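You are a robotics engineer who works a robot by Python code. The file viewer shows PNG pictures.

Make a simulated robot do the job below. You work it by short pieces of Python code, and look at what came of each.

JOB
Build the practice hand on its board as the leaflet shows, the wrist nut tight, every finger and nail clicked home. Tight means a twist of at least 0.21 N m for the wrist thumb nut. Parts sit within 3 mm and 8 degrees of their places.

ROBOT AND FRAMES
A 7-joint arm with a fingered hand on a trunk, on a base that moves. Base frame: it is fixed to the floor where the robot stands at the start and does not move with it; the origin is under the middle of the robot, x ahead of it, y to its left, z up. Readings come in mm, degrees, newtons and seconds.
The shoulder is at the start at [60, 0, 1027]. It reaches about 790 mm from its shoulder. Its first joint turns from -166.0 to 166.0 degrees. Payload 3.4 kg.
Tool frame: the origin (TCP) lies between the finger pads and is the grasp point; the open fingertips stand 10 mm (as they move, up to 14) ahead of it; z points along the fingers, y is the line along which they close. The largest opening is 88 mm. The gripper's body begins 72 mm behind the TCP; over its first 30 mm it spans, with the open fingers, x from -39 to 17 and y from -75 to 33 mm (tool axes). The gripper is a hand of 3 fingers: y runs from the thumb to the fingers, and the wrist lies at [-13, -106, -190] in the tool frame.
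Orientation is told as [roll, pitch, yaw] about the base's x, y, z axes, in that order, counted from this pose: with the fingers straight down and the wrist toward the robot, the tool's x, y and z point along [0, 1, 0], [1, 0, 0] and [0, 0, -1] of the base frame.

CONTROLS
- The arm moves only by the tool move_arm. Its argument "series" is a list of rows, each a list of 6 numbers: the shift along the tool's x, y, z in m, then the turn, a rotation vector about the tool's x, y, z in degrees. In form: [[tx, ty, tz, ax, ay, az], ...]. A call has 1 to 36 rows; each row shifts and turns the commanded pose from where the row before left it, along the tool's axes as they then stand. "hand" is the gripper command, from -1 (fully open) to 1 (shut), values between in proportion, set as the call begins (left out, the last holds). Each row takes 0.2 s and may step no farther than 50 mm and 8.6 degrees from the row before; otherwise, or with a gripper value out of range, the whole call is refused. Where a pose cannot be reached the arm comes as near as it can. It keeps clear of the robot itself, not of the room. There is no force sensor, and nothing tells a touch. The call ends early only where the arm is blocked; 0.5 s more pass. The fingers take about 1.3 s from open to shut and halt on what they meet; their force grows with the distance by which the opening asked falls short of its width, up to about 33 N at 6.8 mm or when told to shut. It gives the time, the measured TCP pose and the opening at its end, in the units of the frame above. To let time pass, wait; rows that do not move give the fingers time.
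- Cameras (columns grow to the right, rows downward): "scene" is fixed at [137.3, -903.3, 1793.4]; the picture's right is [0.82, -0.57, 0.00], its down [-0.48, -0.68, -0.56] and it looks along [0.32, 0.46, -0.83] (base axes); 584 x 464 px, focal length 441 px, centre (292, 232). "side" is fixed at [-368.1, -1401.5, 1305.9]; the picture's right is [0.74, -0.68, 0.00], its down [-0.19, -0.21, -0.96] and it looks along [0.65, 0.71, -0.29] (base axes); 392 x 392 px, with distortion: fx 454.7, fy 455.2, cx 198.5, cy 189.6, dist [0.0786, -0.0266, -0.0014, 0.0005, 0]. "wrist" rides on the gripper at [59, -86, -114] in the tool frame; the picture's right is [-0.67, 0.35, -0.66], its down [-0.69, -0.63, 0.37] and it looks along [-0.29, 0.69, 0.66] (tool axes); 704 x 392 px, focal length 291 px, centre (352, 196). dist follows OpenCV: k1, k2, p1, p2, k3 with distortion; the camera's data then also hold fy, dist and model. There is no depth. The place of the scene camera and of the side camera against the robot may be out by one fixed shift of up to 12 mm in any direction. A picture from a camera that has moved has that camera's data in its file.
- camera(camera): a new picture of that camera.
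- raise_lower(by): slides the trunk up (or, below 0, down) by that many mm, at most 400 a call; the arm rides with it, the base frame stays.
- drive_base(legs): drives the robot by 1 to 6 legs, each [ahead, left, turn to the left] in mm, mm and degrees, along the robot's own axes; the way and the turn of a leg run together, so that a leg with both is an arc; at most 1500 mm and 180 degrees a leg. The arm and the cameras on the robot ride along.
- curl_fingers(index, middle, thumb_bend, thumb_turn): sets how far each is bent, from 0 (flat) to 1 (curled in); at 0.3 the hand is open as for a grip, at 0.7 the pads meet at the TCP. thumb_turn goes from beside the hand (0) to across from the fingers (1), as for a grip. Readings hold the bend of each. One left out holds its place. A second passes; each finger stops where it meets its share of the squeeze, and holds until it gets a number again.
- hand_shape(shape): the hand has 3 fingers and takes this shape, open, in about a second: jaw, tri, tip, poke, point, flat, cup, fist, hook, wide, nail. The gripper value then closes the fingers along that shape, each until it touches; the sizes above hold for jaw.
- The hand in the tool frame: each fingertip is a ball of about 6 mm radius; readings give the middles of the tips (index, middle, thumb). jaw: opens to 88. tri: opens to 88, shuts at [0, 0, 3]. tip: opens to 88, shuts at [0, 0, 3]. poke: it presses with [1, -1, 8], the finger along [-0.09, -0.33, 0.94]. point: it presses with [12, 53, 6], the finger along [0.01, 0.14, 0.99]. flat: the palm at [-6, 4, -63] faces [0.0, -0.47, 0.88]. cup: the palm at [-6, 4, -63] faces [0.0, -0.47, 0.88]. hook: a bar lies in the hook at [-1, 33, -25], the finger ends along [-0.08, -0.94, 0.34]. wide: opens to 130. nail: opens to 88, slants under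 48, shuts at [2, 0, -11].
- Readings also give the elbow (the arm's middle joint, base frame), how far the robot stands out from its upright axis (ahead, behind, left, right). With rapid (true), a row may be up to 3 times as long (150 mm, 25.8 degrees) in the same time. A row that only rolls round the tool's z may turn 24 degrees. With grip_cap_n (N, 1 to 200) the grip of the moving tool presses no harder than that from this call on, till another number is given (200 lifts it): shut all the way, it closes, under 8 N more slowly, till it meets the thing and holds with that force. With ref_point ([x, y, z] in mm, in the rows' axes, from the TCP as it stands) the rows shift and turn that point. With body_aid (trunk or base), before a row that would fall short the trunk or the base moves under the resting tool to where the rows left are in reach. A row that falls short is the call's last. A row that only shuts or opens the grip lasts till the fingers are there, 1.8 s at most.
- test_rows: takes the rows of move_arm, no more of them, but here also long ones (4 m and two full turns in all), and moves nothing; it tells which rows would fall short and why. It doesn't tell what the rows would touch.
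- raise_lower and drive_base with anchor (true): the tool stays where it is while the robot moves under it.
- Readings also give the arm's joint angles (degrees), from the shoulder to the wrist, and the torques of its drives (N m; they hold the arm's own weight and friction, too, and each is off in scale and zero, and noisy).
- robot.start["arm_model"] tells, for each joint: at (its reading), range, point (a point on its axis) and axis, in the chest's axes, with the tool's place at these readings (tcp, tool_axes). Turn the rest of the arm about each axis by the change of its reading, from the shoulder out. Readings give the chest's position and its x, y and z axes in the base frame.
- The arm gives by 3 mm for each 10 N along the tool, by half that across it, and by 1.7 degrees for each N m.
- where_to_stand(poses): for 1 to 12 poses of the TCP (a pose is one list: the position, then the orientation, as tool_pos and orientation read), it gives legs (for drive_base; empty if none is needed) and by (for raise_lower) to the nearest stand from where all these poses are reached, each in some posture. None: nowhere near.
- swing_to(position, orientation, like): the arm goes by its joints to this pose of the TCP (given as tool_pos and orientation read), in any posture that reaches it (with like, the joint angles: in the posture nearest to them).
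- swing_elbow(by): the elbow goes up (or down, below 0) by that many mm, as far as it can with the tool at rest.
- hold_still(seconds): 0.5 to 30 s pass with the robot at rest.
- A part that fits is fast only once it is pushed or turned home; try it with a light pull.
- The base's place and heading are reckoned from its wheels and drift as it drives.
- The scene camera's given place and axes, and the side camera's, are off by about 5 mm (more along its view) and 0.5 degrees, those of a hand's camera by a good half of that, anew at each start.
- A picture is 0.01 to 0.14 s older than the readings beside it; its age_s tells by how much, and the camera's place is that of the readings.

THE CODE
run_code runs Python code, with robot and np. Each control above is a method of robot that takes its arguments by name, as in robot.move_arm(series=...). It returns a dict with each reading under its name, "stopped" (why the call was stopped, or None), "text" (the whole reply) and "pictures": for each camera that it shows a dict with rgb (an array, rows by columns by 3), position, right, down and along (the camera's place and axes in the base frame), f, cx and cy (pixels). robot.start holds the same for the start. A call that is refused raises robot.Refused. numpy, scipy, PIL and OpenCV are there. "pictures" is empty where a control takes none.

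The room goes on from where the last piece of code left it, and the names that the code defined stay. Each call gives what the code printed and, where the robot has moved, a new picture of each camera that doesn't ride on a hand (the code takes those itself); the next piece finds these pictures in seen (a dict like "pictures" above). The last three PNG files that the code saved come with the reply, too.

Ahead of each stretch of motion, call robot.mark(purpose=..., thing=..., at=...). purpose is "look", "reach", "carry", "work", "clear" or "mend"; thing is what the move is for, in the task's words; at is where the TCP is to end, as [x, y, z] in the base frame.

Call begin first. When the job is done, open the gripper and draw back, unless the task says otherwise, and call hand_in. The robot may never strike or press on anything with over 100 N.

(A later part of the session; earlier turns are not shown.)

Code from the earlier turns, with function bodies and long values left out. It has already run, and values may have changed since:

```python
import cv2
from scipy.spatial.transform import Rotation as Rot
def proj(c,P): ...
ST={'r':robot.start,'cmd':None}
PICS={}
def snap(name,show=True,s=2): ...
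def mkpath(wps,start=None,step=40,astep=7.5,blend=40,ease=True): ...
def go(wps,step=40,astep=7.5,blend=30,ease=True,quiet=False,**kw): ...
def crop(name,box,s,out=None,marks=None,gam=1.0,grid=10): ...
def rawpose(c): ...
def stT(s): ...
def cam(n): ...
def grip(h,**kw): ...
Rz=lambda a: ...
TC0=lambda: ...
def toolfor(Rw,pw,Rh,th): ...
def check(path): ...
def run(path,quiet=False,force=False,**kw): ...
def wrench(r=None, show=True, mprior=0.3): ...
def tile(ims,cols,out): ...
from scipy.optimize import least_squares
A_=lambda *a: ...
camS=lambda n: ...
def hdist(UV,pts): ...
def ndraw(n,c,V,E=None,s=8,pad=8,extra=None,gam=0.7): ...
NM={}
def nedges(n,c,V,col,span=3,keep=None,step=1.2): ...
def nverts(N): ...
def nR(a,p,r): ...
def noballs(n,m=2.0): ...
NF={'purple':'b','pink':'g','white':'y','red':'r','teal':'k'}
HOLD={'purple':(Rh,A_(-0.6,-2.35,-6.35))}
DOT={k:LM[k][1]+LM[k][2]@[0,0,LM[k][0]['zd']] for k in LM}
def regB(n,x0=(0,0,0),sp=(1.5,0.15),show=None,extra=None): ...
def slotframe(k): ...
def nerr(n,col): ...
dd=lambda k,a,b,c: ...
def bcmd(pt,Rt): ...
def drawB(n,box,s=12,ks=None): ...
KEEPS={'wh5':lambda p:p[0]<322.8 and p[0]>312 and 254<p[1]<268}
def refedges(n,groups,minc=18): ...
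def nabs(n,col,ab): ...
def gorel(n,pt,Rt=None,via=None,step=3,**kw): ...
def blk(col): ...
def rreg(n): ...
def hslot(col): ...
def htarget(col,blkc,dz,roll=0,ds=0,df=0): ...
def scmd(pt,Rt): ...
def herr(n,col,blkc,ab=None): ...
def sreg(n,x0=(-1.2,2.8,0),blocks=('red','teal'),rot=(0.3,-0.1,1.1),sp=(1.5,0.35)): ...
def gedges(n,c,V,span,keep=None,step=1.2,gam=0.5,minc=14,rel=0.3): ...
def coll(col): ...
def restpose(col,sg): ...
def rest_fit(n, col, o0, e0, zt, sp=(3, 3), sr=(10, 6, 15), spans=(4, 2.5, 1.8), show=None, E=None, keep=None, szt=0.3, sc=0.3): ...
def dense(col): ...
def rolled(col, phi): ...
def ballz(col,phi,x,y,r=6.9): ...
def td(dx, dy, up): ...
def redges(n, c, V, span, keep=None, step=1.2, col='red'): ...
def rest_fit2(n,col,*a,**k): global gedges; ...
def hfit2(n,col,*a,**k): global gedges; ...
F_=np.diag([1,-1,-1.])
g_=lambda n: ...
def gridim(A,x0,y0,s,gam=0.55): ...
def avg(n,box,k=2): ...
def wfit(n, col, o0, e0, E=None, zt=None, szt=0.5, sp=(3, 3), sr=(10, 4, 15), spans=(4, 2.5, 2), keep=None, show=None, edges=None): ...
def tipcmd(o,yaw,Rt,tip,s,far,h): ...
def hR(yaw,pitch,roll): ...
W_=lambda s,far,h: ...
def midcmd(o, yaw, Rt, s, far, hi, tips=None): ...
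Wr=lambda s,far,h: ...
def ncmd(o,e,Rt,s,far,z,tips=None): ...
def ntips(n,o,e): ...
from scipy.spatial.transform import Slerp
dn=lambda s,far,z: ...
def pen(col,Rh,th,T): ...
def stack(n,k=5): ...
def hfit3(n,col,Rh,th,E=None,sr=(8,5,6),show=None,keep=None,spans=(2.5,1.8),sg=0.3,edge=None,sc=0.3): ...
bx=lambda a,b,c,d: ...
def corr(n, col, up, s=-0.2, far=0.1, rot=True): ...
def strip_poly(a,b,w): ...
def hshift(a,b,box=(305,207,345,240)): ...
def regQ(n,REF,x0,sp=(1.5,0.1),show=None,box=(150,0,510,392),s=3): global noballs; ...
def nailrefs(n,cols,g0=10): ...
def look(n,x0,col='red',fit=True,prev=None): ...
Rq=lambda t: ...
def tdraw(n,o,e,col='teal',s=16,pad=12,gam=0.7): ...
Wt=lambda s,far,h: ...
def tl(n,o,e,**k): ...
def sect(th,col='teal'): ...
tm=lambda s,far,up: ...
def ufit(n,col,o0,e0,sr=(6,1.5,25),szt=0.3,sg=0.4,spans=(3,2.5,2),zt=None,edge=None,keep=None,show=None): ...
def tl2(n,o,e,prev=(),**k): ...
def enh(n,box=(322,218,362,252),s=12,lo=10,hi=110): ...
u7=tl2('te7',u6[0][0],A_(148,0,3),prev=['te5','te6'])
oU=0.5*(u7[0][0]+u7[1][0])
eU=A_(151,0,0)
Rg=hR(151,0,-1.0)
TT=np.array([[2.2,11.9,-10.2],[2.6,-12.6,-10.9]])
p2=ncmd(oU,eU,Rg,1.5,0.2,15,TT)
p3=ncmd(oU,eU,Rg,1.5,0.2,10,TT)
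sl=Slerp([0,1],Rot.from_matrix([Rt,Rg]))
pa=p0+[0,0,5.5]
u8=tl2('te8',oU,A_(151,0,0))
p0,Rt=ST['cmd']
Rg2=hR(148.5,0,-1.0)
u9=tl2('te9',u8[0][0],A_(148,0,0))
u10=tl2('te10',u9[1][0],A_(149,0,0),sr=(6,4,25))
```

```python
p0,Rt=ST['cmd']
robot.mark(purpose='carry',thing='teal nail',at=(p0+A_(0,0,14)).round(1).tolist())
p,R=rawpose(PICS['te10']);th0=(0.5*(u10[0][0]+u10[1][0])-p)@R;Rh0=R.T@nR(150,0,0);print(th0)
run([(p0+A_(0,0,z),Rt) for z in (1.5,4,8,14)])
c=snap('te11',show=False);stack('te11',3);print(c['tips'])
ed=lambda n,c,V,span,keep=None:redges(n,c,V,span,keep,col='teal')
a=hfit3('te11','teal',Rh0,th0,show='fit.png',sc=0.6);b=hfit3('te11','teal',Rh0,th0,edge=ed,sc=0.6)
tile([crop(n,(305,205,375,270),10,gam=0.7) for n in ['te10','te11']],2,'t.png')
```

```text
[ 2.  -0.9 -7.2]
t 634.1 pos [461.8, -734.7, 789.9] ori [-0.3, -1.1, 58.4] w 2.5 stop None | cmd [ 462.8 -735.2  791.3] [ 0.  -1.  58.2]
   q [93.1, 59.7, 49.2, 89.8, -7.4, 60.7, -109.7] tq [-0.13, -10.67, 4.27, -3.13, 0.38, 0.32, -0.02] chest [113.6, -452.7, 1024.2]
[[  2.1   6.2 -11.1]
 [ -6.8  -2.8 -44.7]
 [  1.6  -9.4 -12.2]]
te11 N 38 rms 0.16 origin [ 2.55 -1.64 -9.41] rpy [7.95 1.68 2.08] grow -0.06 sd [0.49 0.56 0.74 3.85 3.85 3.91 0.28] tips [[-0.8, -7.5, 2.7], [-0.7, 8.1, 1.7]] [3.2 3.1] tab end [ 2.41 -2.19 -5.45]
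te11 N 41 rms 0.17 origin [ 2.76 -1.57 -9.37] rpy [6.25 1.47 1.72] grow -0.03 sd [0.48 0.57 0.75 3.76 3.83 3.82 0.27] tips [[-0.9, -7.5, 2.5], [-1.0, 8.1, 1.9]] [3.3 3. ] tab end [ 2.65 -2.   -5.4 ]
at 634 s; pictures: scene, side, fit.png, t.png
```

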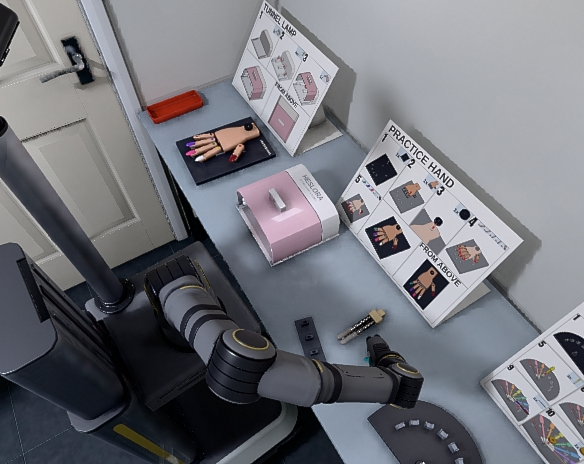

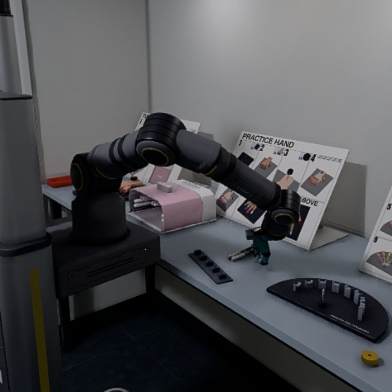

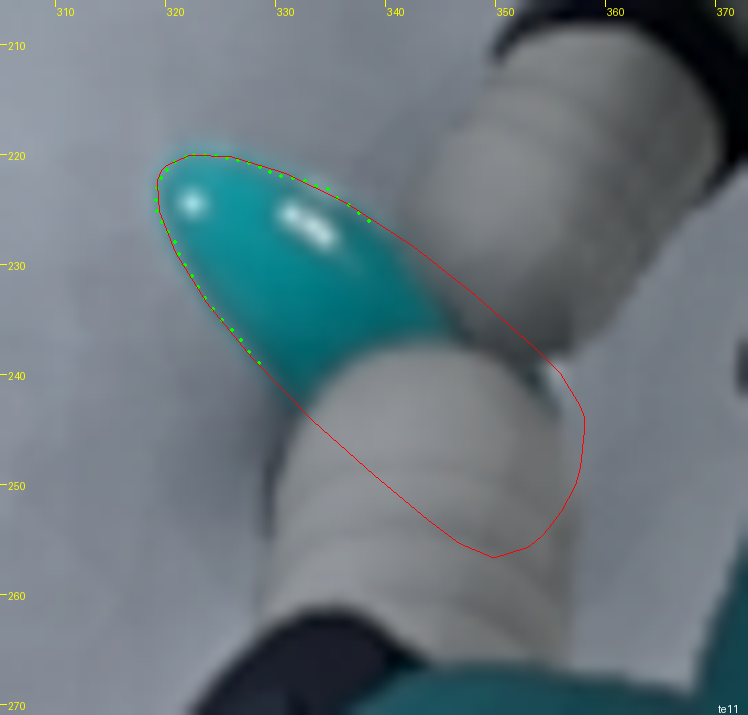

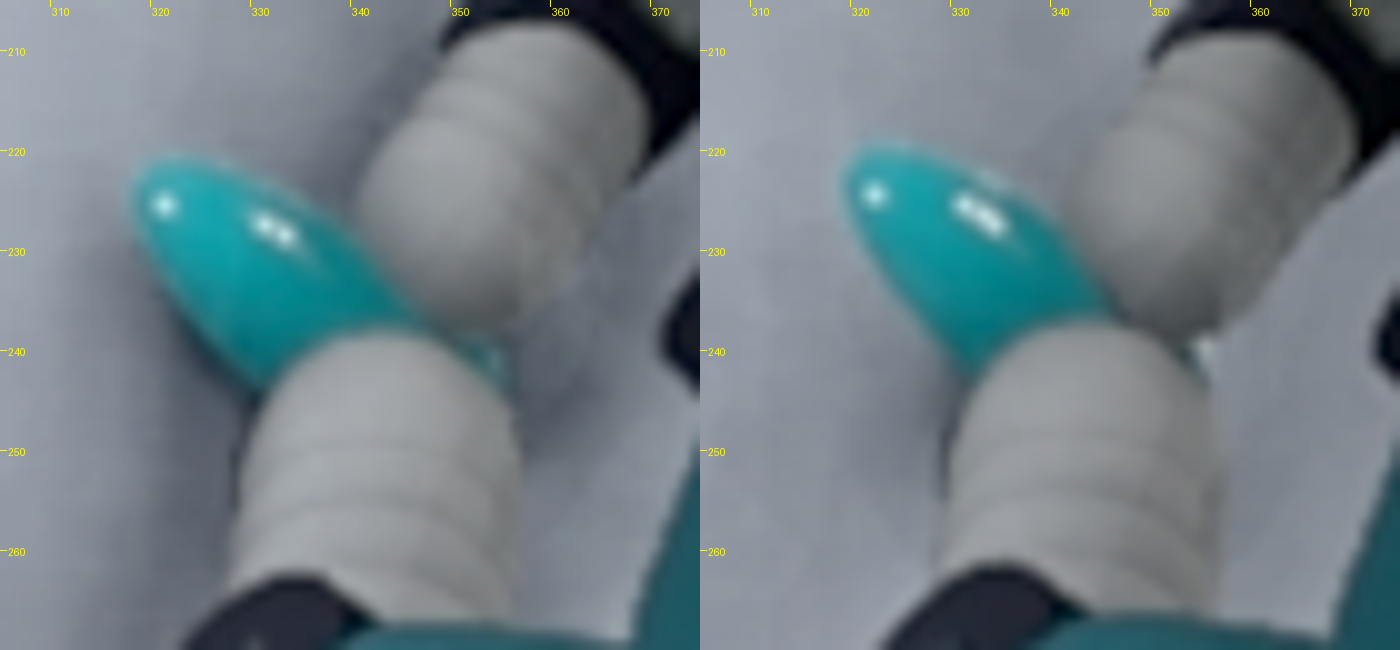

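```python
stack('te11',5)
tile([gridim(PICS[n]['rgb'][228:256,338:366].astype(float),338,228,18,0.6) for n in ['te9','te10','te11']],3,'t.png')
def hfit4(n,col,Rh,th,extra=(),edge=None,sp=(1,0.7,0.7),sr=(25,4,4),sg=0.1,show=None,keep=None):
    c=dict(TC0());V0=nverts(NM[col][0]);x=np.zeros(7);kh=noballs(n,1.0);kp=lambda p:kh(p) and (keep is None or keep(p));T=PICS[n]['tips'][[0,2]]
    un=lambda x:(th+x[:3],Rh@Rot.from_rotvec(np.radians(x[3:6])).as_matrix())
    for span in (2.5,1.8):
        o,R=un(x);E=nedges(n,c,V0@R.T+o,col,span,keep=kp) if edge is None else redges(n,c,V0@R.T+o,span,kp,col=col)
        if len(extra): E=np.r_[E,np.array(extra,float)]
        def res(x):
            o,R=un(x);return np.r_[(hdist(proj(c,V0@R.T+o),E)-x[6])/0.5,x[:3]/np.array(sp),x[3:6]/np.array(sr),x[6]/sg]
        s=least_squares(res,x,loss='soft_l1',f_scale=1.5);x=s.x
    o,R=un(x);sd=np.sqrt(np.diag(np.linalg.inv(s.jac.T@s.jac)))
    with np.printoptions(precision=2,suppress=True): print(n,'N',len(E),'rms %.2f'%np.sqrt(np.mean((hdist(proj(c,V0@R.T+o),E)-x[6])**2)),'origin',o,'rpy',Rot.from_matrix(F_@R).as_euler('xyz',degrees=True),'sd',sd[:6],'tab end',o+R@[0,0,-4])
    if show: ndraw(n,c,V0@R.T+o,E,12,pad=12,gam=0.7).save(show)
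    return R,o
print(Rot.from_matrix(F_@Rh0).as_euler('xyz',degrees=True))
for n in ['te9','te10','te11']:
    for eg in (None,1): hfit4(n,'teal',Rh0,th0,edge=eg,keep=lambda p:p[0]<343 or p[0]>352)
```

```text
[ 1.2 -0.2  1.5]
te9 N 42 rms 0.31 origin [ 1.42 -0.86 -7.35] rpy [ 5.19 -0.72  1.71] sd [0.35 0.46 0.54 2.4  2.6  2.7 ] tab end [ 1.46 -1.22 -3.36]
te9 N 53 rms 0.23 origin [ 1.99 -1.34 -6.73] rpy [ 0.5  -6.15  1.58] sd [0.33 0.47 0.57 2.25 1.48 1.75] tab end [ 2.41 -1.39 -2.75]
te10 N 37 rms 0.25 origin [ 1.95 -0.78 -7.34] rpy [6.76 1.04 3.51] sd [0.36 0.48 0.57 2.68 2.96 2.87] tab end [ 1.85 -1.24 -3.36]
te10 N 38 rms 0.18 origin [ 2.07 -1.06 -7.09] rpy [-3.42  0.11  1.74] sd [0.34 0.46 0.56 2.94 2.98 2.54] tab end [ 2.07 -0.82 -3.09]
te11 N 37 rms 0.17 origin [ 2.02 -0.27 -7.67] rpy [9.29 0.75 3.08] sd [0.37 0.55 0.65 2.24 2.83 2.89] tab end [ 1.94 -0.91 -3.72]
te11 N 41 rms 0.16 origin [ 2.23 -0.23 -7.64] rpy [6.49 0.74 2.19] sd [0.36 0.55 0.65 2.26 2.81 2.78] tab end [ 2.16 -0.68 -3.66]
at 634 s; pictures: t.png
```

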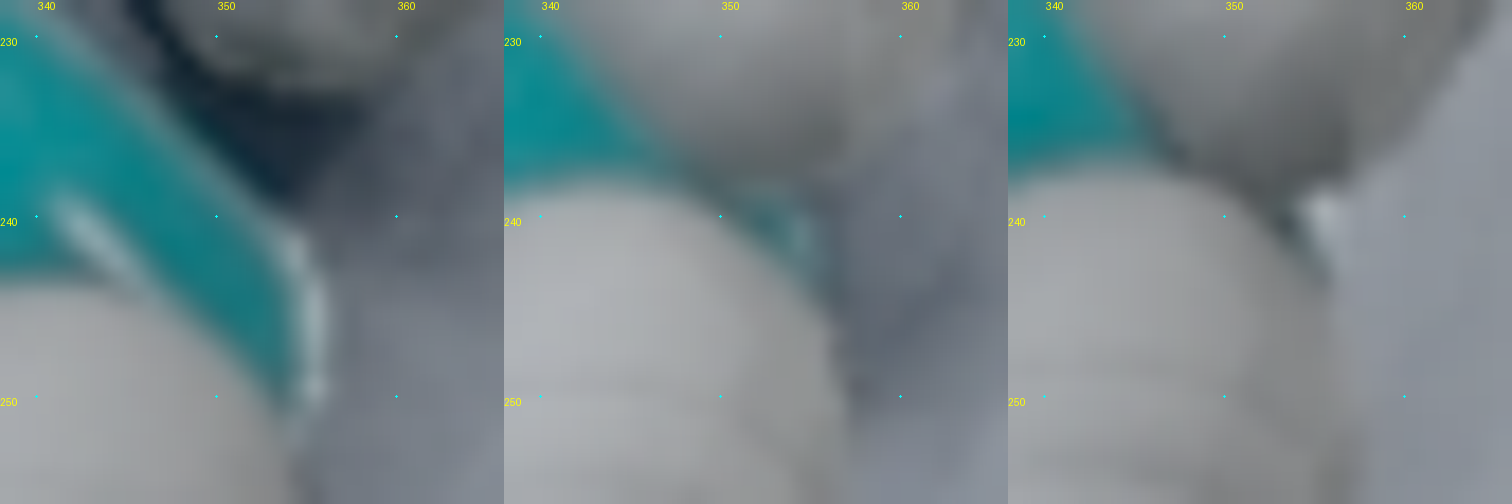

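```python
Rh=F_@Rot.from_euler('xyz',[7,0.5,2.3],degrees=True).as_matrix();HOLD['teal']=(Rh,A_(2.3,-0.95,-8.1))
def ntarget2(col,dz,ds,df,roll):
    so,sR=slotframe(NF[col]);Rh,th=HOLD[col];return toolfor(sR@nR(0,0,roll),so+sR@[ds,-df,dz],Rh,th)
pw,Rw=bcmd(*ntarget2('teal',19,0,0.3,6));pw=pw+A_(0,-0.7,-0.5)
print(pw,Rot.from_matrix(Rw@F_.T).as_euler('ZYX',degrees=True))
p,R=ST['cmd'];sl=Slerp([0,1],Rot.from_matrix([R,Rw]));Rs=lambda t:sl(t).as_matrix()
path=mkpath([(p+[0,12,50],R),(A_(465,-600,900),Rs(0.1)),(A_(465,-470,935),Rs(0.3)),(A_(465,-330,941),Rs(0.5)),(A_(465,-150,935),Rs(0.7)),(pw+[0,-70,55],Rw),(pw+[0,0,12],Rw),(pw,Rw)],step=42,blend=40)
print(len(path));ok,t=check(path);print(t);assert ok
robot.mark(purpose='carry',thing='teal nail',at=bcmd(*ntarget2('teal',1,0,0.3,6))[0].round(1).tolist())
run(path)
c=snap('tk0',s=2);stack('tk0',5);print(c['tips'])
for eg in (None,1): hfit4('tk0','teal',*HOLD['teal'],edge=eg,show='fit.png')
```

```text
[475.9 112.2 828.8] [147.5  -0.5  -1. ]
25
every row is in reach
fingertips at the last pose, as now bent (base frame): [[474.0, 121.0, 840.0], [478.0, 107.0, 873.0], [467.0, 107.0, 840.0]]
t 640.4 pos [475.6, 115.5, 828.9] ori [0.3, -1.0, 57.8] w 2.8 stop None | cmd [475.9 112.2 828.8] [ 0.5 -1.  57.5]
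   q [93.9, -69.1, 128.3, 59.5, 69.0, 36.1, -28.3] tq [0.09, 12.29, -4.37, -4.08, 0.06, -0.25, 0.01] chest [114.4, -450.0, 1021.7]
[[  2.1   6.2 -11.1]
 [ -6.8  -2.8 -44.7]
 [  1.6  -9.4 -12.2]]
tk0 N 39 rms 0.27 origin [ 1.77 -0.53 -8.48] rpy [4.83 0.57 2.6 ] sd [0.35 0.51 0.6  2.51 2.69 2.86] tab end [ 1.72 -0.86 -4.49]
tk0 N 41 rms 0.30 origin [ 2.03 -0.63 -8.33] rpy [-0.38  0.83  3.59] sd [0.36 0.47 0.57 2.54 2.86 2.75] tab end [ 1.98 -0.6  -4.33]
at 640 s; pictures: scene, side, tk0.png, fit.png
```

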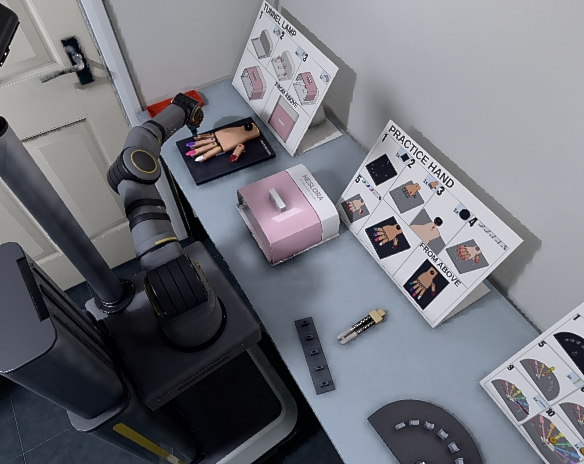

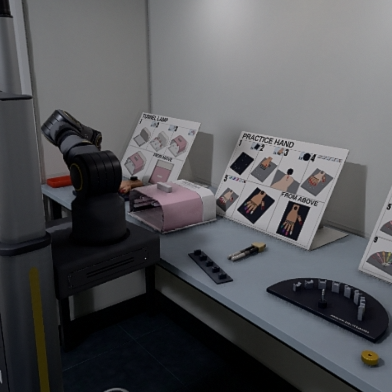

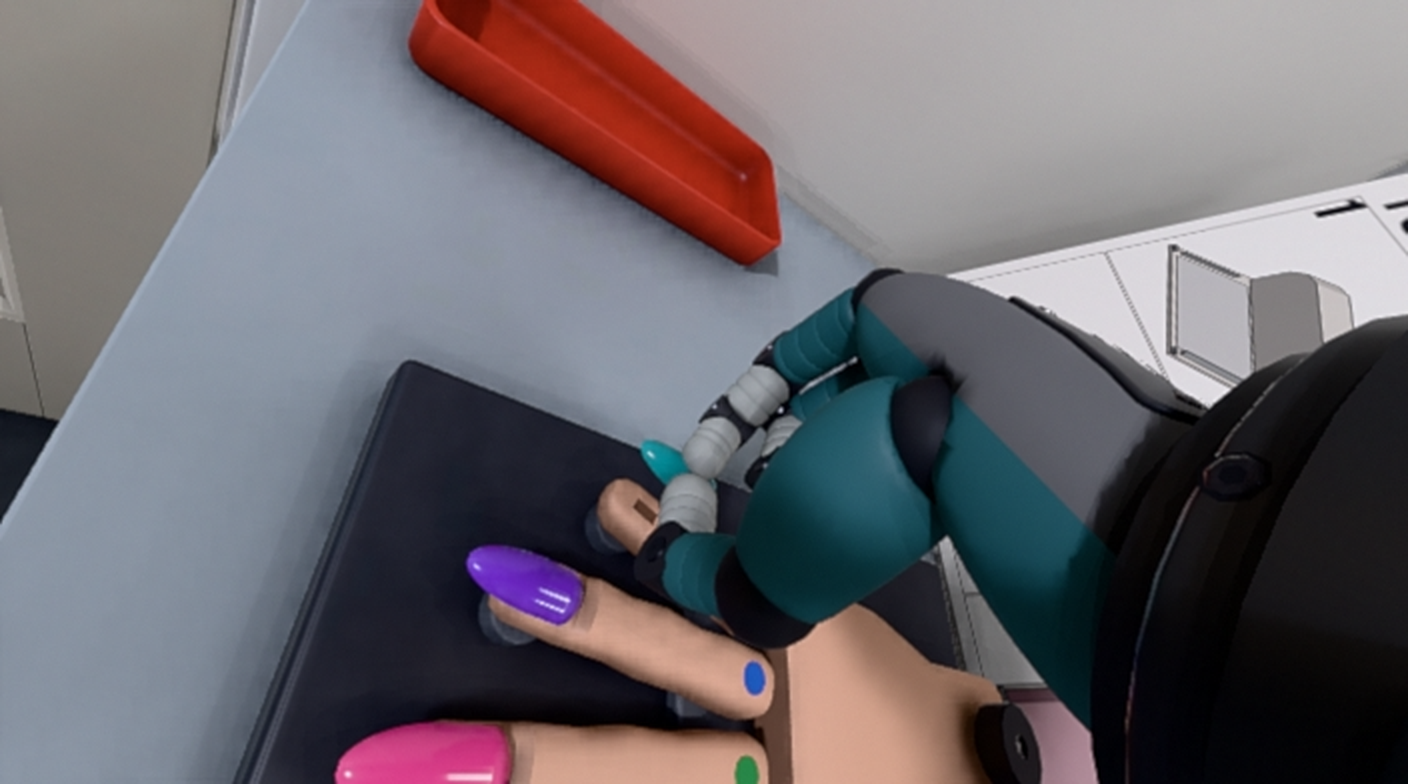

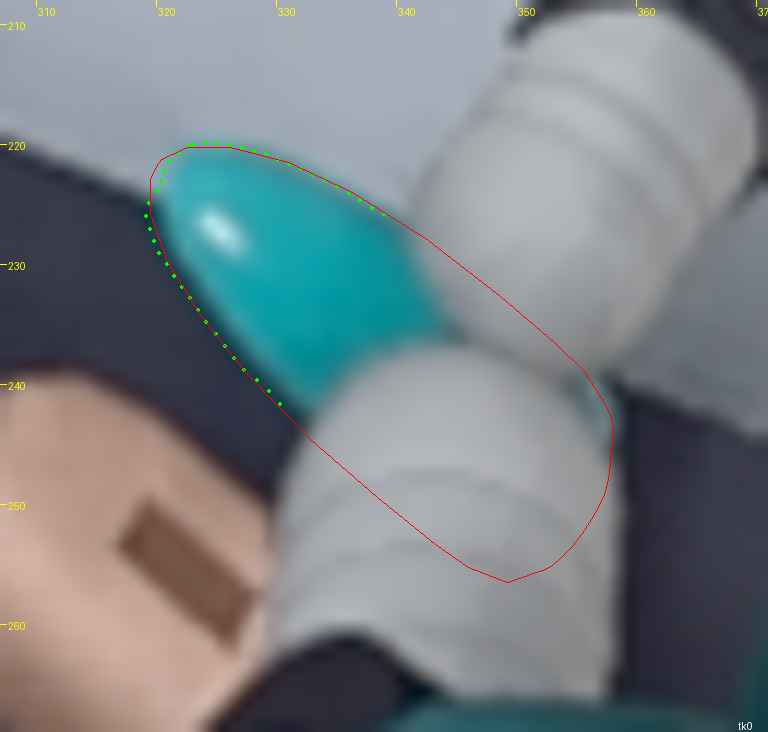

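```python
HOLD['teal']=(F_@Rot.from_euler('xyz',[4,0.6,2.9],degrees=True).as_matrix(),A_(1.85,-0.55,-8.35))
KEEPS['tk0']=lambda p:p[0]<329.5 and 246<p[1]<264
for sp in [(1.5,0.4),(1.5,0.08),(1.5,0.15)]:
    c=regB('tk0',sp=sp);nerr('tk0','teal')
tile([drawB('tk0',(160,215,420,392),s=4),drawB('tk0',(300,235,345,280),s=12)],2,'t.png')
print(proj(TC0(),PICS['tk0']['tips'][[0,2]]))
```

```text
tk0 regB [-1.1  -0.88 -0.8  -0.69  0.97 -0.03] sd [0.13 0.07 0.24] tp [465.17 121.5  828.58] slots {'k': 8} dots {'b': [0.0, 0.1]} {'purple': 137, 'pink': 114} med 0.21
tk0 tab root vs slot (s,far,up) [ 1.42  2.37 19.18] rpy [ 4.   -0.24  0.83]
tk0 regB [-1.02 -0.86 -0.83 -0.14  0.27  0.06] sd [0.14 0.08 0.25] tp [465.25 121.52 828.55] slots {'k': 8} dots {'b': [-0.2, 0.3]} {'purple': 138, 'pink': 113} med 0.32
tk0 tab root vs slot (s,far,up) [ 1.41  2.31 19.14] rpy [3.19 0.15 0.92]
tk0 regB [-1.07 -0.89 -0.76 -0.22  0.59  0.03] sd [0.14 0.07 0.24] tp [465.2  121.49 828.62] slots {'k': 8} dots {'b': [-0.0, 0.2]} {'purple': 137, 'pink': 114} med 0.28
tk0 tab root vs slot (s,far,up) [ 1.4   2.29 19.22] rpy [ 3.41 -0.1   0.89]
[[352.2 230.1]
 [343.1 253.5]]
at 640 s; pictures: none, as the robot has not moved
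```

```python
c=regB('tk0',sp=(1.5,0.15));e=nerr('tk0','teal')
drawB('tk0',(300,235,345,280),s=14).save('slot.png')
def xof(n): c=cam(n);return np.r_[c['tp']-camS(n)['tp'],np.degrees(Rot.from_matrix(c['tR']@camS(n)['tR'].T).as_rotvec())]
def dotrefs(n,ks,g0=20):
    c=cam(n);out=[]
    for i,k in enumerate(ks):
        u=proj(c,DOT[k]);out+=[(g0+i,P,nv) for g,P,nv in refedges(n,[(bx(u[0]-8,u[1]-11,u[0]+8,u[1]+11),DOT[k][2],2)],minc=10) if np.linalg.norm(P-DOT[k])<3.4]
    return out
REFK=refedges('tk0',[(strip_poly((210,182),(316,223),3),798.3,4),(strip_poly((196,188),(118,388),3),783,5),(strip_poly((148,12),(35,215),3),781.5,8),([(297,262),(297,245),(310,237),(322,241),(320,245),(310,243),(303,250),(303,262)],815,1.5),(bx(487,350,522,390),830,2.5)],minc=10)+nailrefs('tk0',['purple','pink'])+dotrefs('tk0',['b','g'])
print({g:sum(o[0]==g for o in REFK) for g in {o[0] for o in REFK}})
def corr2(n,col,up,s,far,yaw=0):
    c=cam(n);Q=stT('B3')[0].T;p,R=ST['cmd'];Rh,th=HOLD[col];so,sR=slotframe(NF[col]);R2=Rz(yaw)@c['tR']
    return p+Q@(so+sR@[s,-far,up]-(c['tp']+R2@th)),Rz(yaw)@R
p1,R1=corr2('tk0','teal',8.3,-0.1,0.3,-0.9)
go([(p1+[0,0,4],R1),(p1,R1)],step=5,blend=3)
def lookk(n,x0,REF,prev=None,fit=True):
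    c=snap(n,show=False);stack(n,2);print('   tips',c['tips'][[0,2]].tolist())
    x=regQ(n,REF,x0,show='t.png',box=(0,0,530,392),s=2);nerr(n,'teal')
    if fit: nabs(n,'teal',hfit4(n,'teal',*HOLD['teal'],show='fit.png'))
    if prev: tshift(prev,n)
    return x
def tshift(a,b,box=(316,216,341,238)):
    x0,y0,x1,y1=box;f=lambda n:cv2.GaussianBlur((lambda A:np.clip(A[...,1:].mean(-1)-A[...,0]-15,0,None).astype(np.float32))(PICS[n]['rgb'].astype(float)),(0,0),0.8)[y0:y1,x0:x1]
    W=np.eye(2,3,dtype=np.float32);cc,W=cv2.findTransformECC(f(a),f(b),W,cv2.MOTION_TRANSLATION);print('nail shift px',a,b,W[:,2].round(2),round(cc,3))
K1=lookk('tk1',xof('tk0'),REFK,'tk0')
```

```text
tk0 regB [-1.07 -0.89 -0.76 -0.22  0.59  0.03] sd [0.14 0.07 0.24] tp [465.2  121.49 828.62] slots {'k': 8} dots {'b': [-0.0, 0.2]} {'purple': 137, 'pink': 114} med 0.28
tk0 tab root vs slot (s,far,up) [ 1.4   2.29 19.22] rpy [ 3.41 -0.1   0.89]
{0: 27, 1: 60, 2: 16, 3: 23, 4: 57, 10: 57, 11: 42}
t 641.6 pos [474.2, 111.8, 817.9] ori [0.2, -1.0, 56.9] w 2.8 stop None | cmd [476.1 109.7 817.9] [ 0.5 -1.  56.6]
   q [93.2, -69.5, 128.8, 61.2, 69.6, 34.3, -28.5] tq [-0.57, 12.31, -4.05, -3.65, 0.18, -0.41, -0.05] chest [114.4, -450.0, 1021.7]
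   tips [[2.1, 6.2, -11.1], [1.6, -9.4, -12.2]]
tk1 regR [-0.9  -0.52 -0.16 -0.29  0.79 -0.  ] sd [0.03 0.03 0.07] tp [464.54 118.23 818.02] {0: (27, 0.11), 1: (60, 0.15), 2: (7, 0.16), 3: (15, 0.19), 4: (47, 0.19), 10: (57, 0.07), 11: (42, 0.09)}
tk1 tab root vs slot (s,far,up) [ 0.52 -0.86  8.62] rpy [ 3.58 -0.13 -0.1 ]
tk1 N 40 rms 0.18 origin [ 2.07 -0.15 -8.58] rpy [4.32 1.24 2.64] sd [0.34 0.49 0.58 2.34 2.77 2.79] tab end [ 1.97 -0.44 -4.59]
    tk1 fit vs slot (s,far,up) [ 0.72 -0.45  8.85] rpy [ 3.9   0.51 -0.37]
nail shift px tk0 tk1 [ 0.3 -0.5] 0.989
at 642 s; pictures: scene, side, slot.png, t.png, fit.png
```

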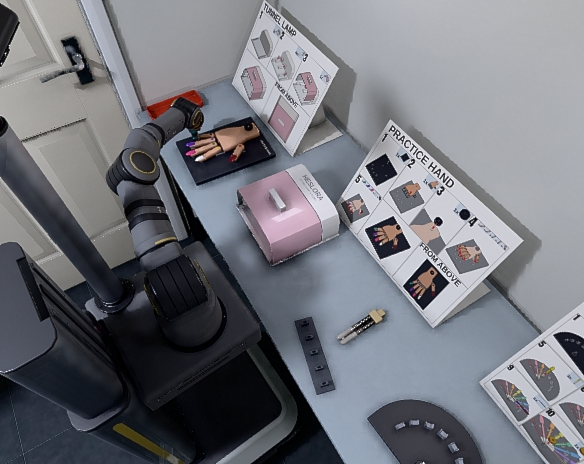

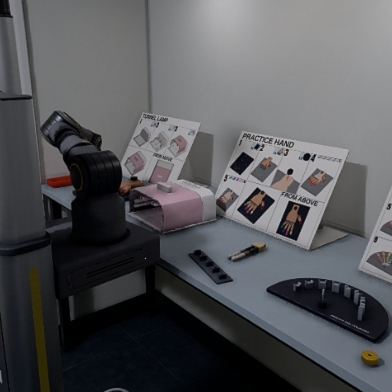

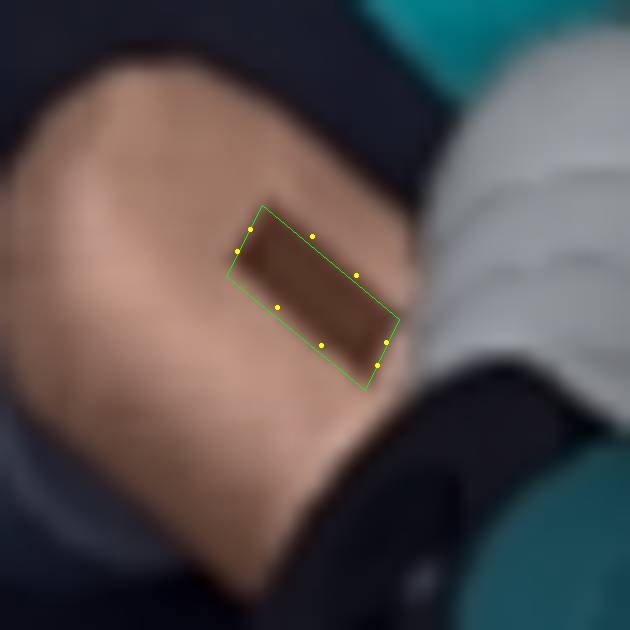

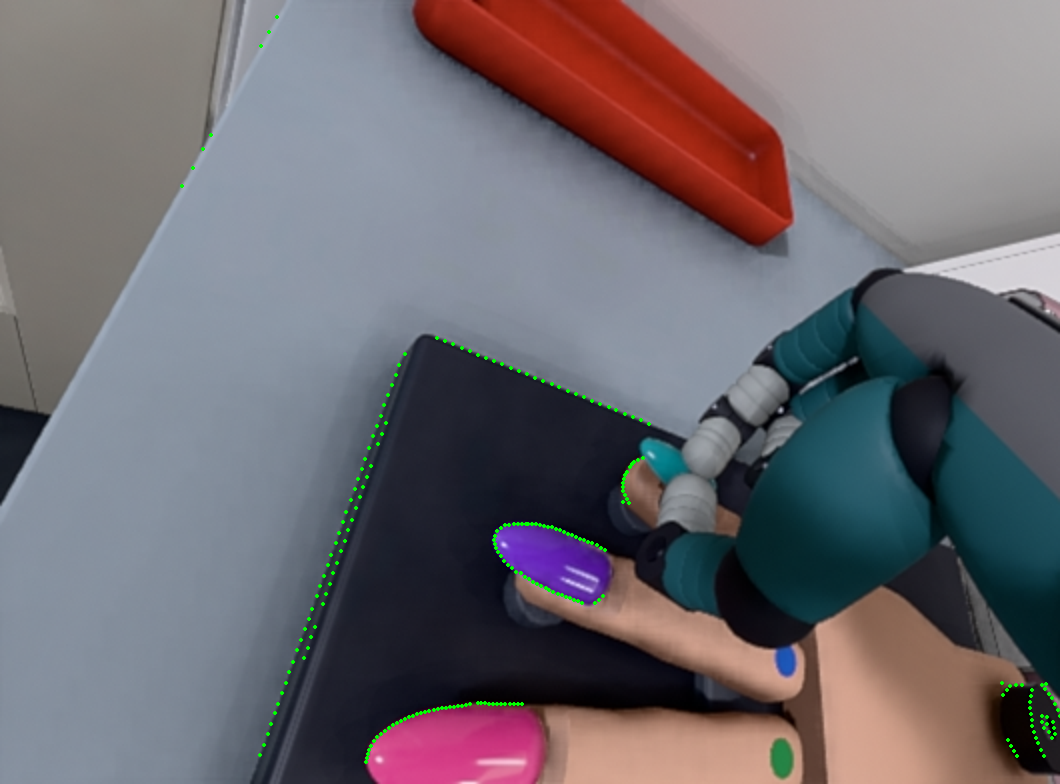

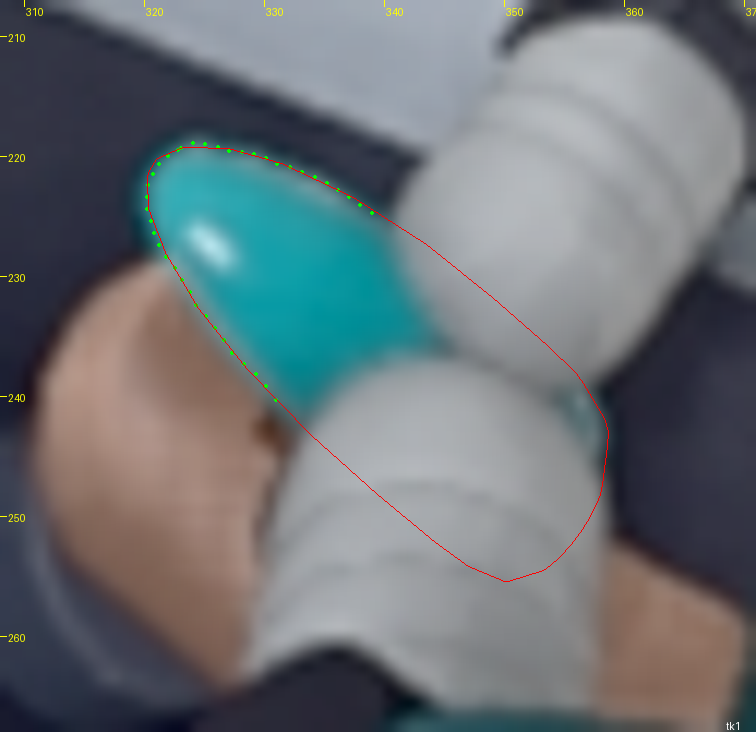

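```python
HOLD['teal']=(HOLD['teal'][0],A_(1.95,-0.42,-8.45))
p1,R1=corr2('tk1','teal',5.4,-0.15,0.45)
run([(p1+[0,0,1.6],R1),(p1,R1)])
K2=lookk('tk2',K1,REFK,'tk1');wrench()
```

```text
t 642.5 pos [476.2, 112.9, 814.2] ori [0.2, -1.0, 56.8] w 2.8 stop None | cmd [477.4 110.3 814.5] [ 0.5 -1.  56.6]
   q [93.8, -70.2, 129.0, 60.4, 69.8, 34.2, -28.5] tq [0.27, 12.01, -4.38, -3.81, 0.04, -0.37, 0.01] chest [114.3, -450.0, 1021.7]
   tips [[2.1, 6.2, -11.1], [1.6, -9.4, -12.2]]
tk2 regR [-1.2  -0.17 -0.68 -0.26  0.88 -0.  ] sd [0.03 0.04 0.06] tp [465.94 118.52 814.11] {0: (27, 0.13), 1: (60, 0.14), 2: (9, 0.07), 3: (16, 0.39), 4: (39, 0.24), 10: (57, 0.09), 11: (42, 0.12)}
tk2 tab root vs slot (s,far,up) [-0.51  0.18  4.81] rpy [ 3.63 -0.18 -0.15]
tk2 N 40 rms 0.24 origin [ 2.18  0.07 -8.73] rpy [7.24 1.83 3.75] sd [0.35 0.5  0.59 2.33 2.77 2.85] tab end [ 2.02 -0.43 -4.76]
    tk2 fit vs slot (s,far,up) [-0.31  0.68  5.09] rpy [6.86 1.06 0.69]
nail shift px tk1 tk2 [ 0.1 -0.1] 0.999
   F [ 1.  -0.1 -1. ] Mz -0.06 +- 0.07 resid [ 0.69 -0.88 -0.26  0.17 -0.16 -0.06  0.02]
at 642 s; pictures: scene, side, t.png, fit.png
```

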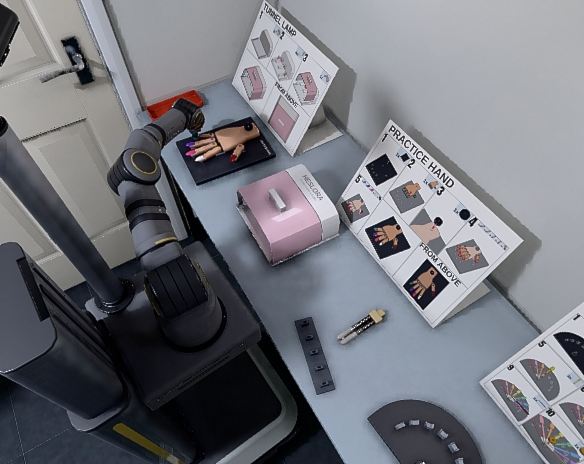

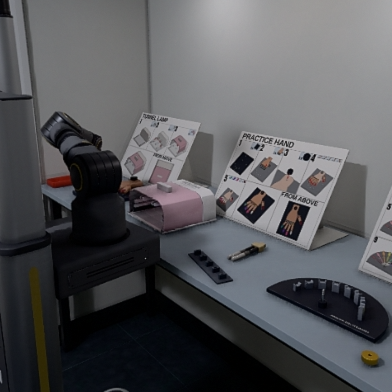

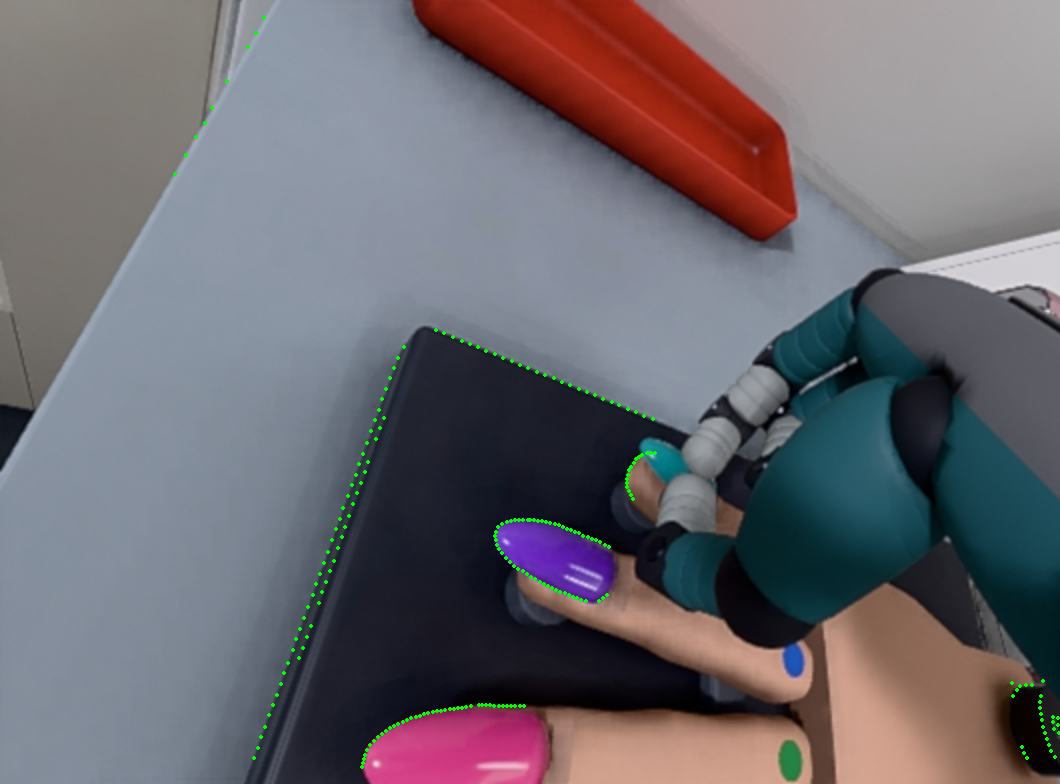

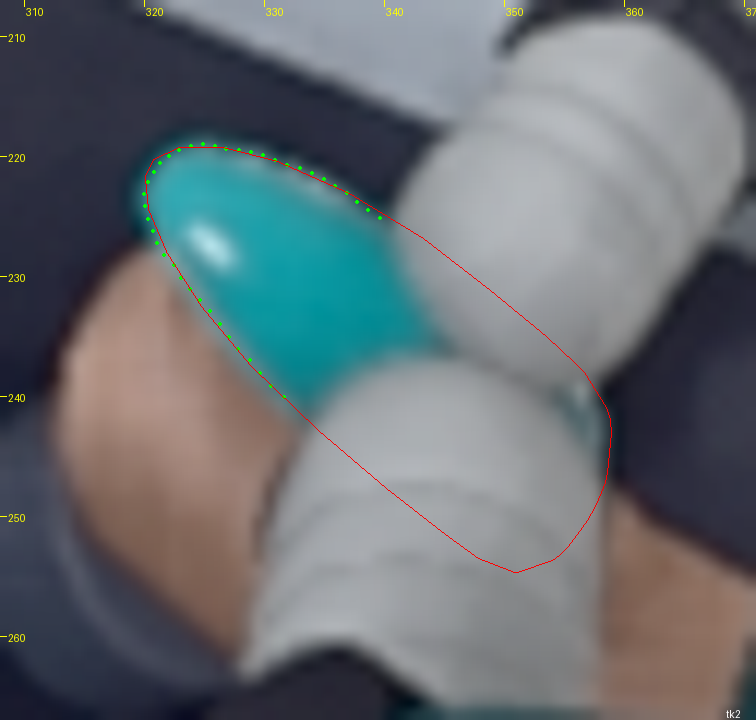

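```python
p0,R1=ST['cmd'];run([(p0+dd('k',0.35,0.15,-0.7),R1),(p0+dd('k',0.35,0.15,-1.8),R1)])
K3=lookk('tk3',K2,REFK,'tk2');wrench()
```

```text
t 643.0 pos [476.4, 113.0, 813.9] ori [0.2, -1.1, 56.9] w 3.4 stop None | cmd [477.2 110.6 812.7] [ 0.5 -1.  56.6]
   q [93.8, -70.4, 129.0, 60.2, 69.8, 34.2, -28.4] tq [0.42, 11.08, -3.77, -3.63, 0.11, -0.51, 0.01] chest [114.1, -450.3, 1021.7]
   tips [[3.1, 5.3, -11.1], [1.6, -9.4, -12.2]]
tk3 regR [-1.1   0.04 -0.69 -0.25  0.91 -0.02] sd [0.03 0.04 0.06] tp [466.22 118.88 813.74] {0: (27, 0.15), 1: (60, 0.17), 2: (8, 0.06), 3: (17, 0.43), 4: (36, 0.2), 10: (57, 0.11), 11: (42, 0.1)}
tk3 tab root vs slot (s,far,up) [-0.6   0.62  4.44] rpy [ 3.56 -0.19 -0.11]
tk3 N 39 rms 0.20 origin [ 2.09  0.03 -8.75] rpy [5.73 2.48 4.02] sd [0.35 0.5  0.59 2.51 2.89 2.87] tab end [ 1.89 -0.35 -4.77]
    tk3 fit vs slot (s,far,up) [-0.49  1.07  4.74] rpy [5.27 1.69 0.99]
nail shift px tk2 tk3 [-0.2  0.4] 0.994
   F [ 2.2  2.  -3.7] Mz -0.04 +- 0.07 resid [ 0.84 -1.85  0.33  0.34 -0.09 -0.2   0.02]
at 643 s; pictures: scene, side, t.png, fit.png
```

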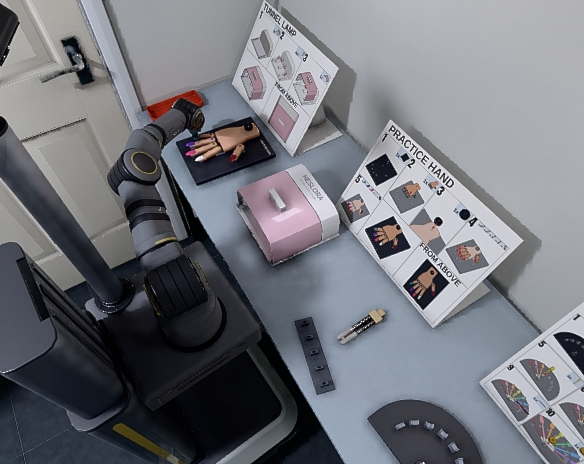

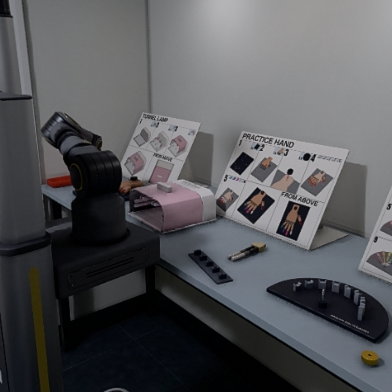

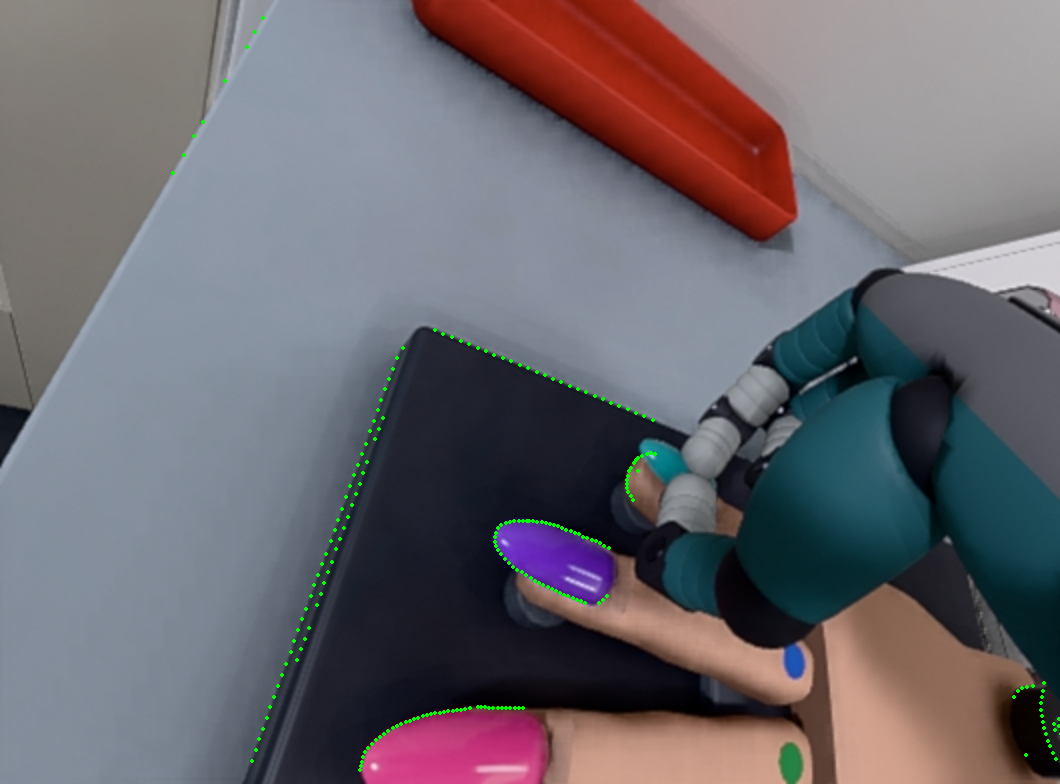

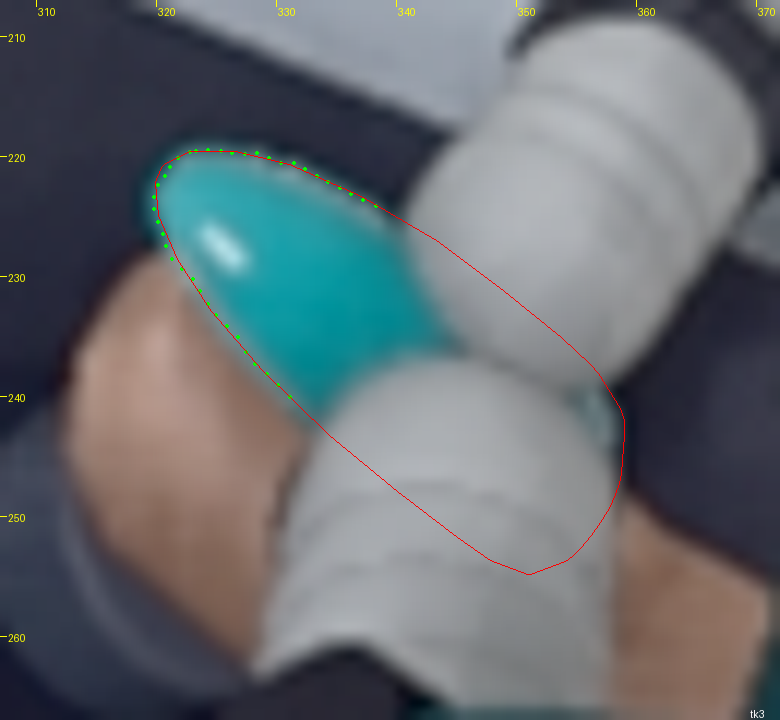

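```python
robot.mark(purpose='mend',thing='teal nail',at=(ST['cmd'][0]+dd('k',0.6,-0.8,-2)).round(1).tolist())
p0,R1=ST['cmd'];run([(p0+dd('k',0.1,-0.1,1.9),R1),(p0+dd('k',0.6,-0.8,2.0),R1)])
K4=lookk('tk4',K3,REFK,'tk2');wrench()
```

```text
t 643.7 pos [475.6, 112.0, 814.2] ori [0.3, -1.0, 56.8] w 2.4 stop None | cmd [476.2 110.2 814.7] [ 0.5 -1.  56.6]
   q [93.7, -70.1, 128.9, 60.5, 69.8, 34.3, -28.5] tq [-0.57, 13.01, -4.12, -3.6, 0.12, -0.31, -0.05] chest [114.4, -450.0, 1021.6]
   tips [[2.6, 5.9, -10.9], [3.4, -7.8, -11.7]]
tk4 regR [-0.35 -0.02 -0.24 -0.31  0.79 -0.01] sd [0.03 0.04 0.06] tp [466.45 118.6  814.36] {0: (27, 0.14), 1: (60, 0.13), 2: (9, 0.05), 3: (17, 0.48), 4: (38, 0.18), 10: (57, 0.1), 11: (42, 0.1)}
tk4 tab root vs slot (s,far,up) [-0.92  0.48  5.06] rpy [ 3.58 -0.17 -0.14]
tk4 N 35 rms 0.60 origin [ 2.28 -0.23 -8.53] rpy [ 8.1  -0.72  0.6 ] sd [0.36 0.49 0.56 2.47 2.9  3.1 ] tab end [ 2.32 -0.79 -4.57]
    tk4 fit vs slot (s,far,up) [-0.61  0.69  5.15] rpy [ 7.71 -1.5  -2.43]
nail shift px tk2 tk4 [ 0.2 -0.8] 0.996
   F [-0.1 -0.4  0. ] Mz 0.02 +- 0.07 resid [-0.15  0.15 -0.    0.38 -0.08 -0.   -0.04]
at 644 s; pictures: scene, side, t.png, fit.png
```

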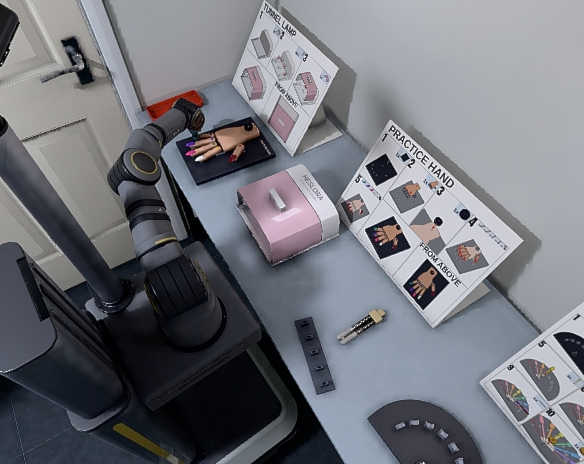

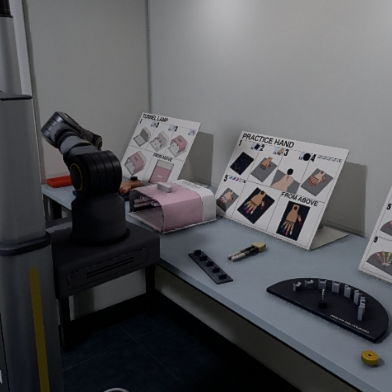

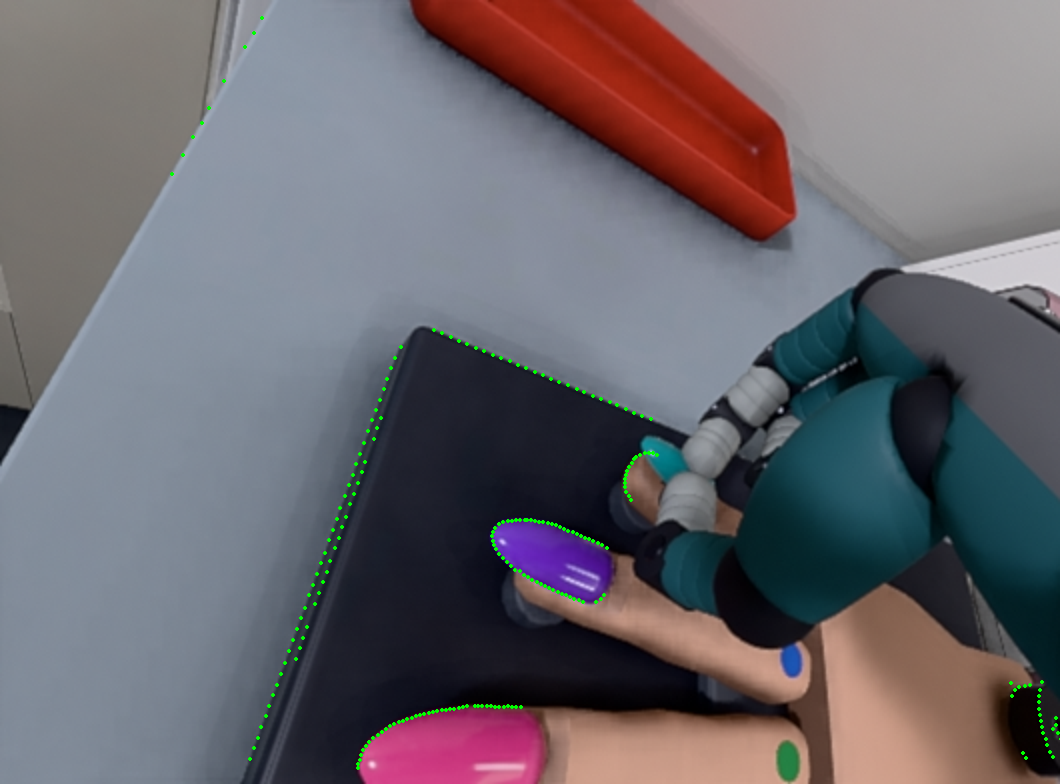

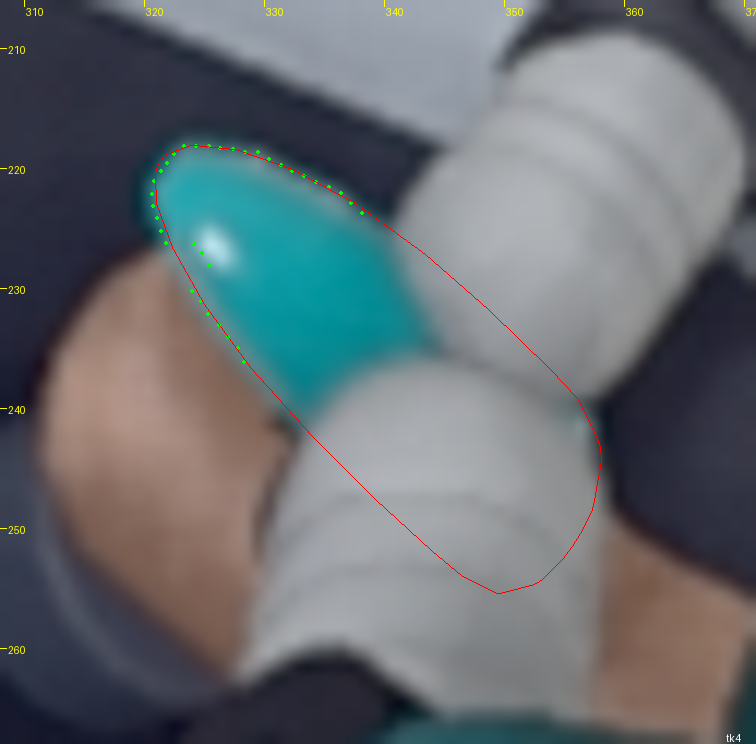

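```python
K5=lookk('tk5',K4,REFK,'tk4')
for n in ['tk2','tk3','tk4','tk5']: print(n,cam(n)['tp'],PICS[n]['tp'])
```

```text
tips [[2.6, 5.9, -10.9], [3.4, -7.8, -11.7]]
tk5 regR [-0.35 -0.02 -0.23 -0.32  0.79 -0.01] sd [0.03 0.04 0.06] tp [466.45 118.6  814.37] {0: (27, 0.13), 1: (60, 0.14), 2: (9, 0.05), 3: (16, 0.5), 4: (39, 0.22), 10: (57, 0.1), 11: (42, 0.1)}
tk5 tab root vs slot (s,far,up) [-0.92  0.48  5.07] rpy [ 3.59 -0.16 -0.14]
tk5 N 36 rms 0.59 origin [ 2.29 -0.23 -8.53] rpy [ 8.14 -0.8   0.58] sd [0.35 0.49 0.56 2.4  2.89 3.1 ] tab end [ 2.34 -0.8  -4.57]
    tk5 fit vs slot (s,far,up) [-0.59  0.69  5.15] rpy [ 7.76 -1.57 -2.45]
nail shift px tk4 tk5 [ 0. -0.] 1.0
tk2 [465.9 118.5 814.1] [476.2 112.9 814.2]
tk3 [466.2 118.9 813.7] [476.4 113.  813.9]
tk4 [466.5 118.6 814.4] [475.6 112.  814.2]
tk5 [466.4 118.6 814.4] [475.6 112.  814.2]
at 644 s; pictures: t.png, fit.png
```

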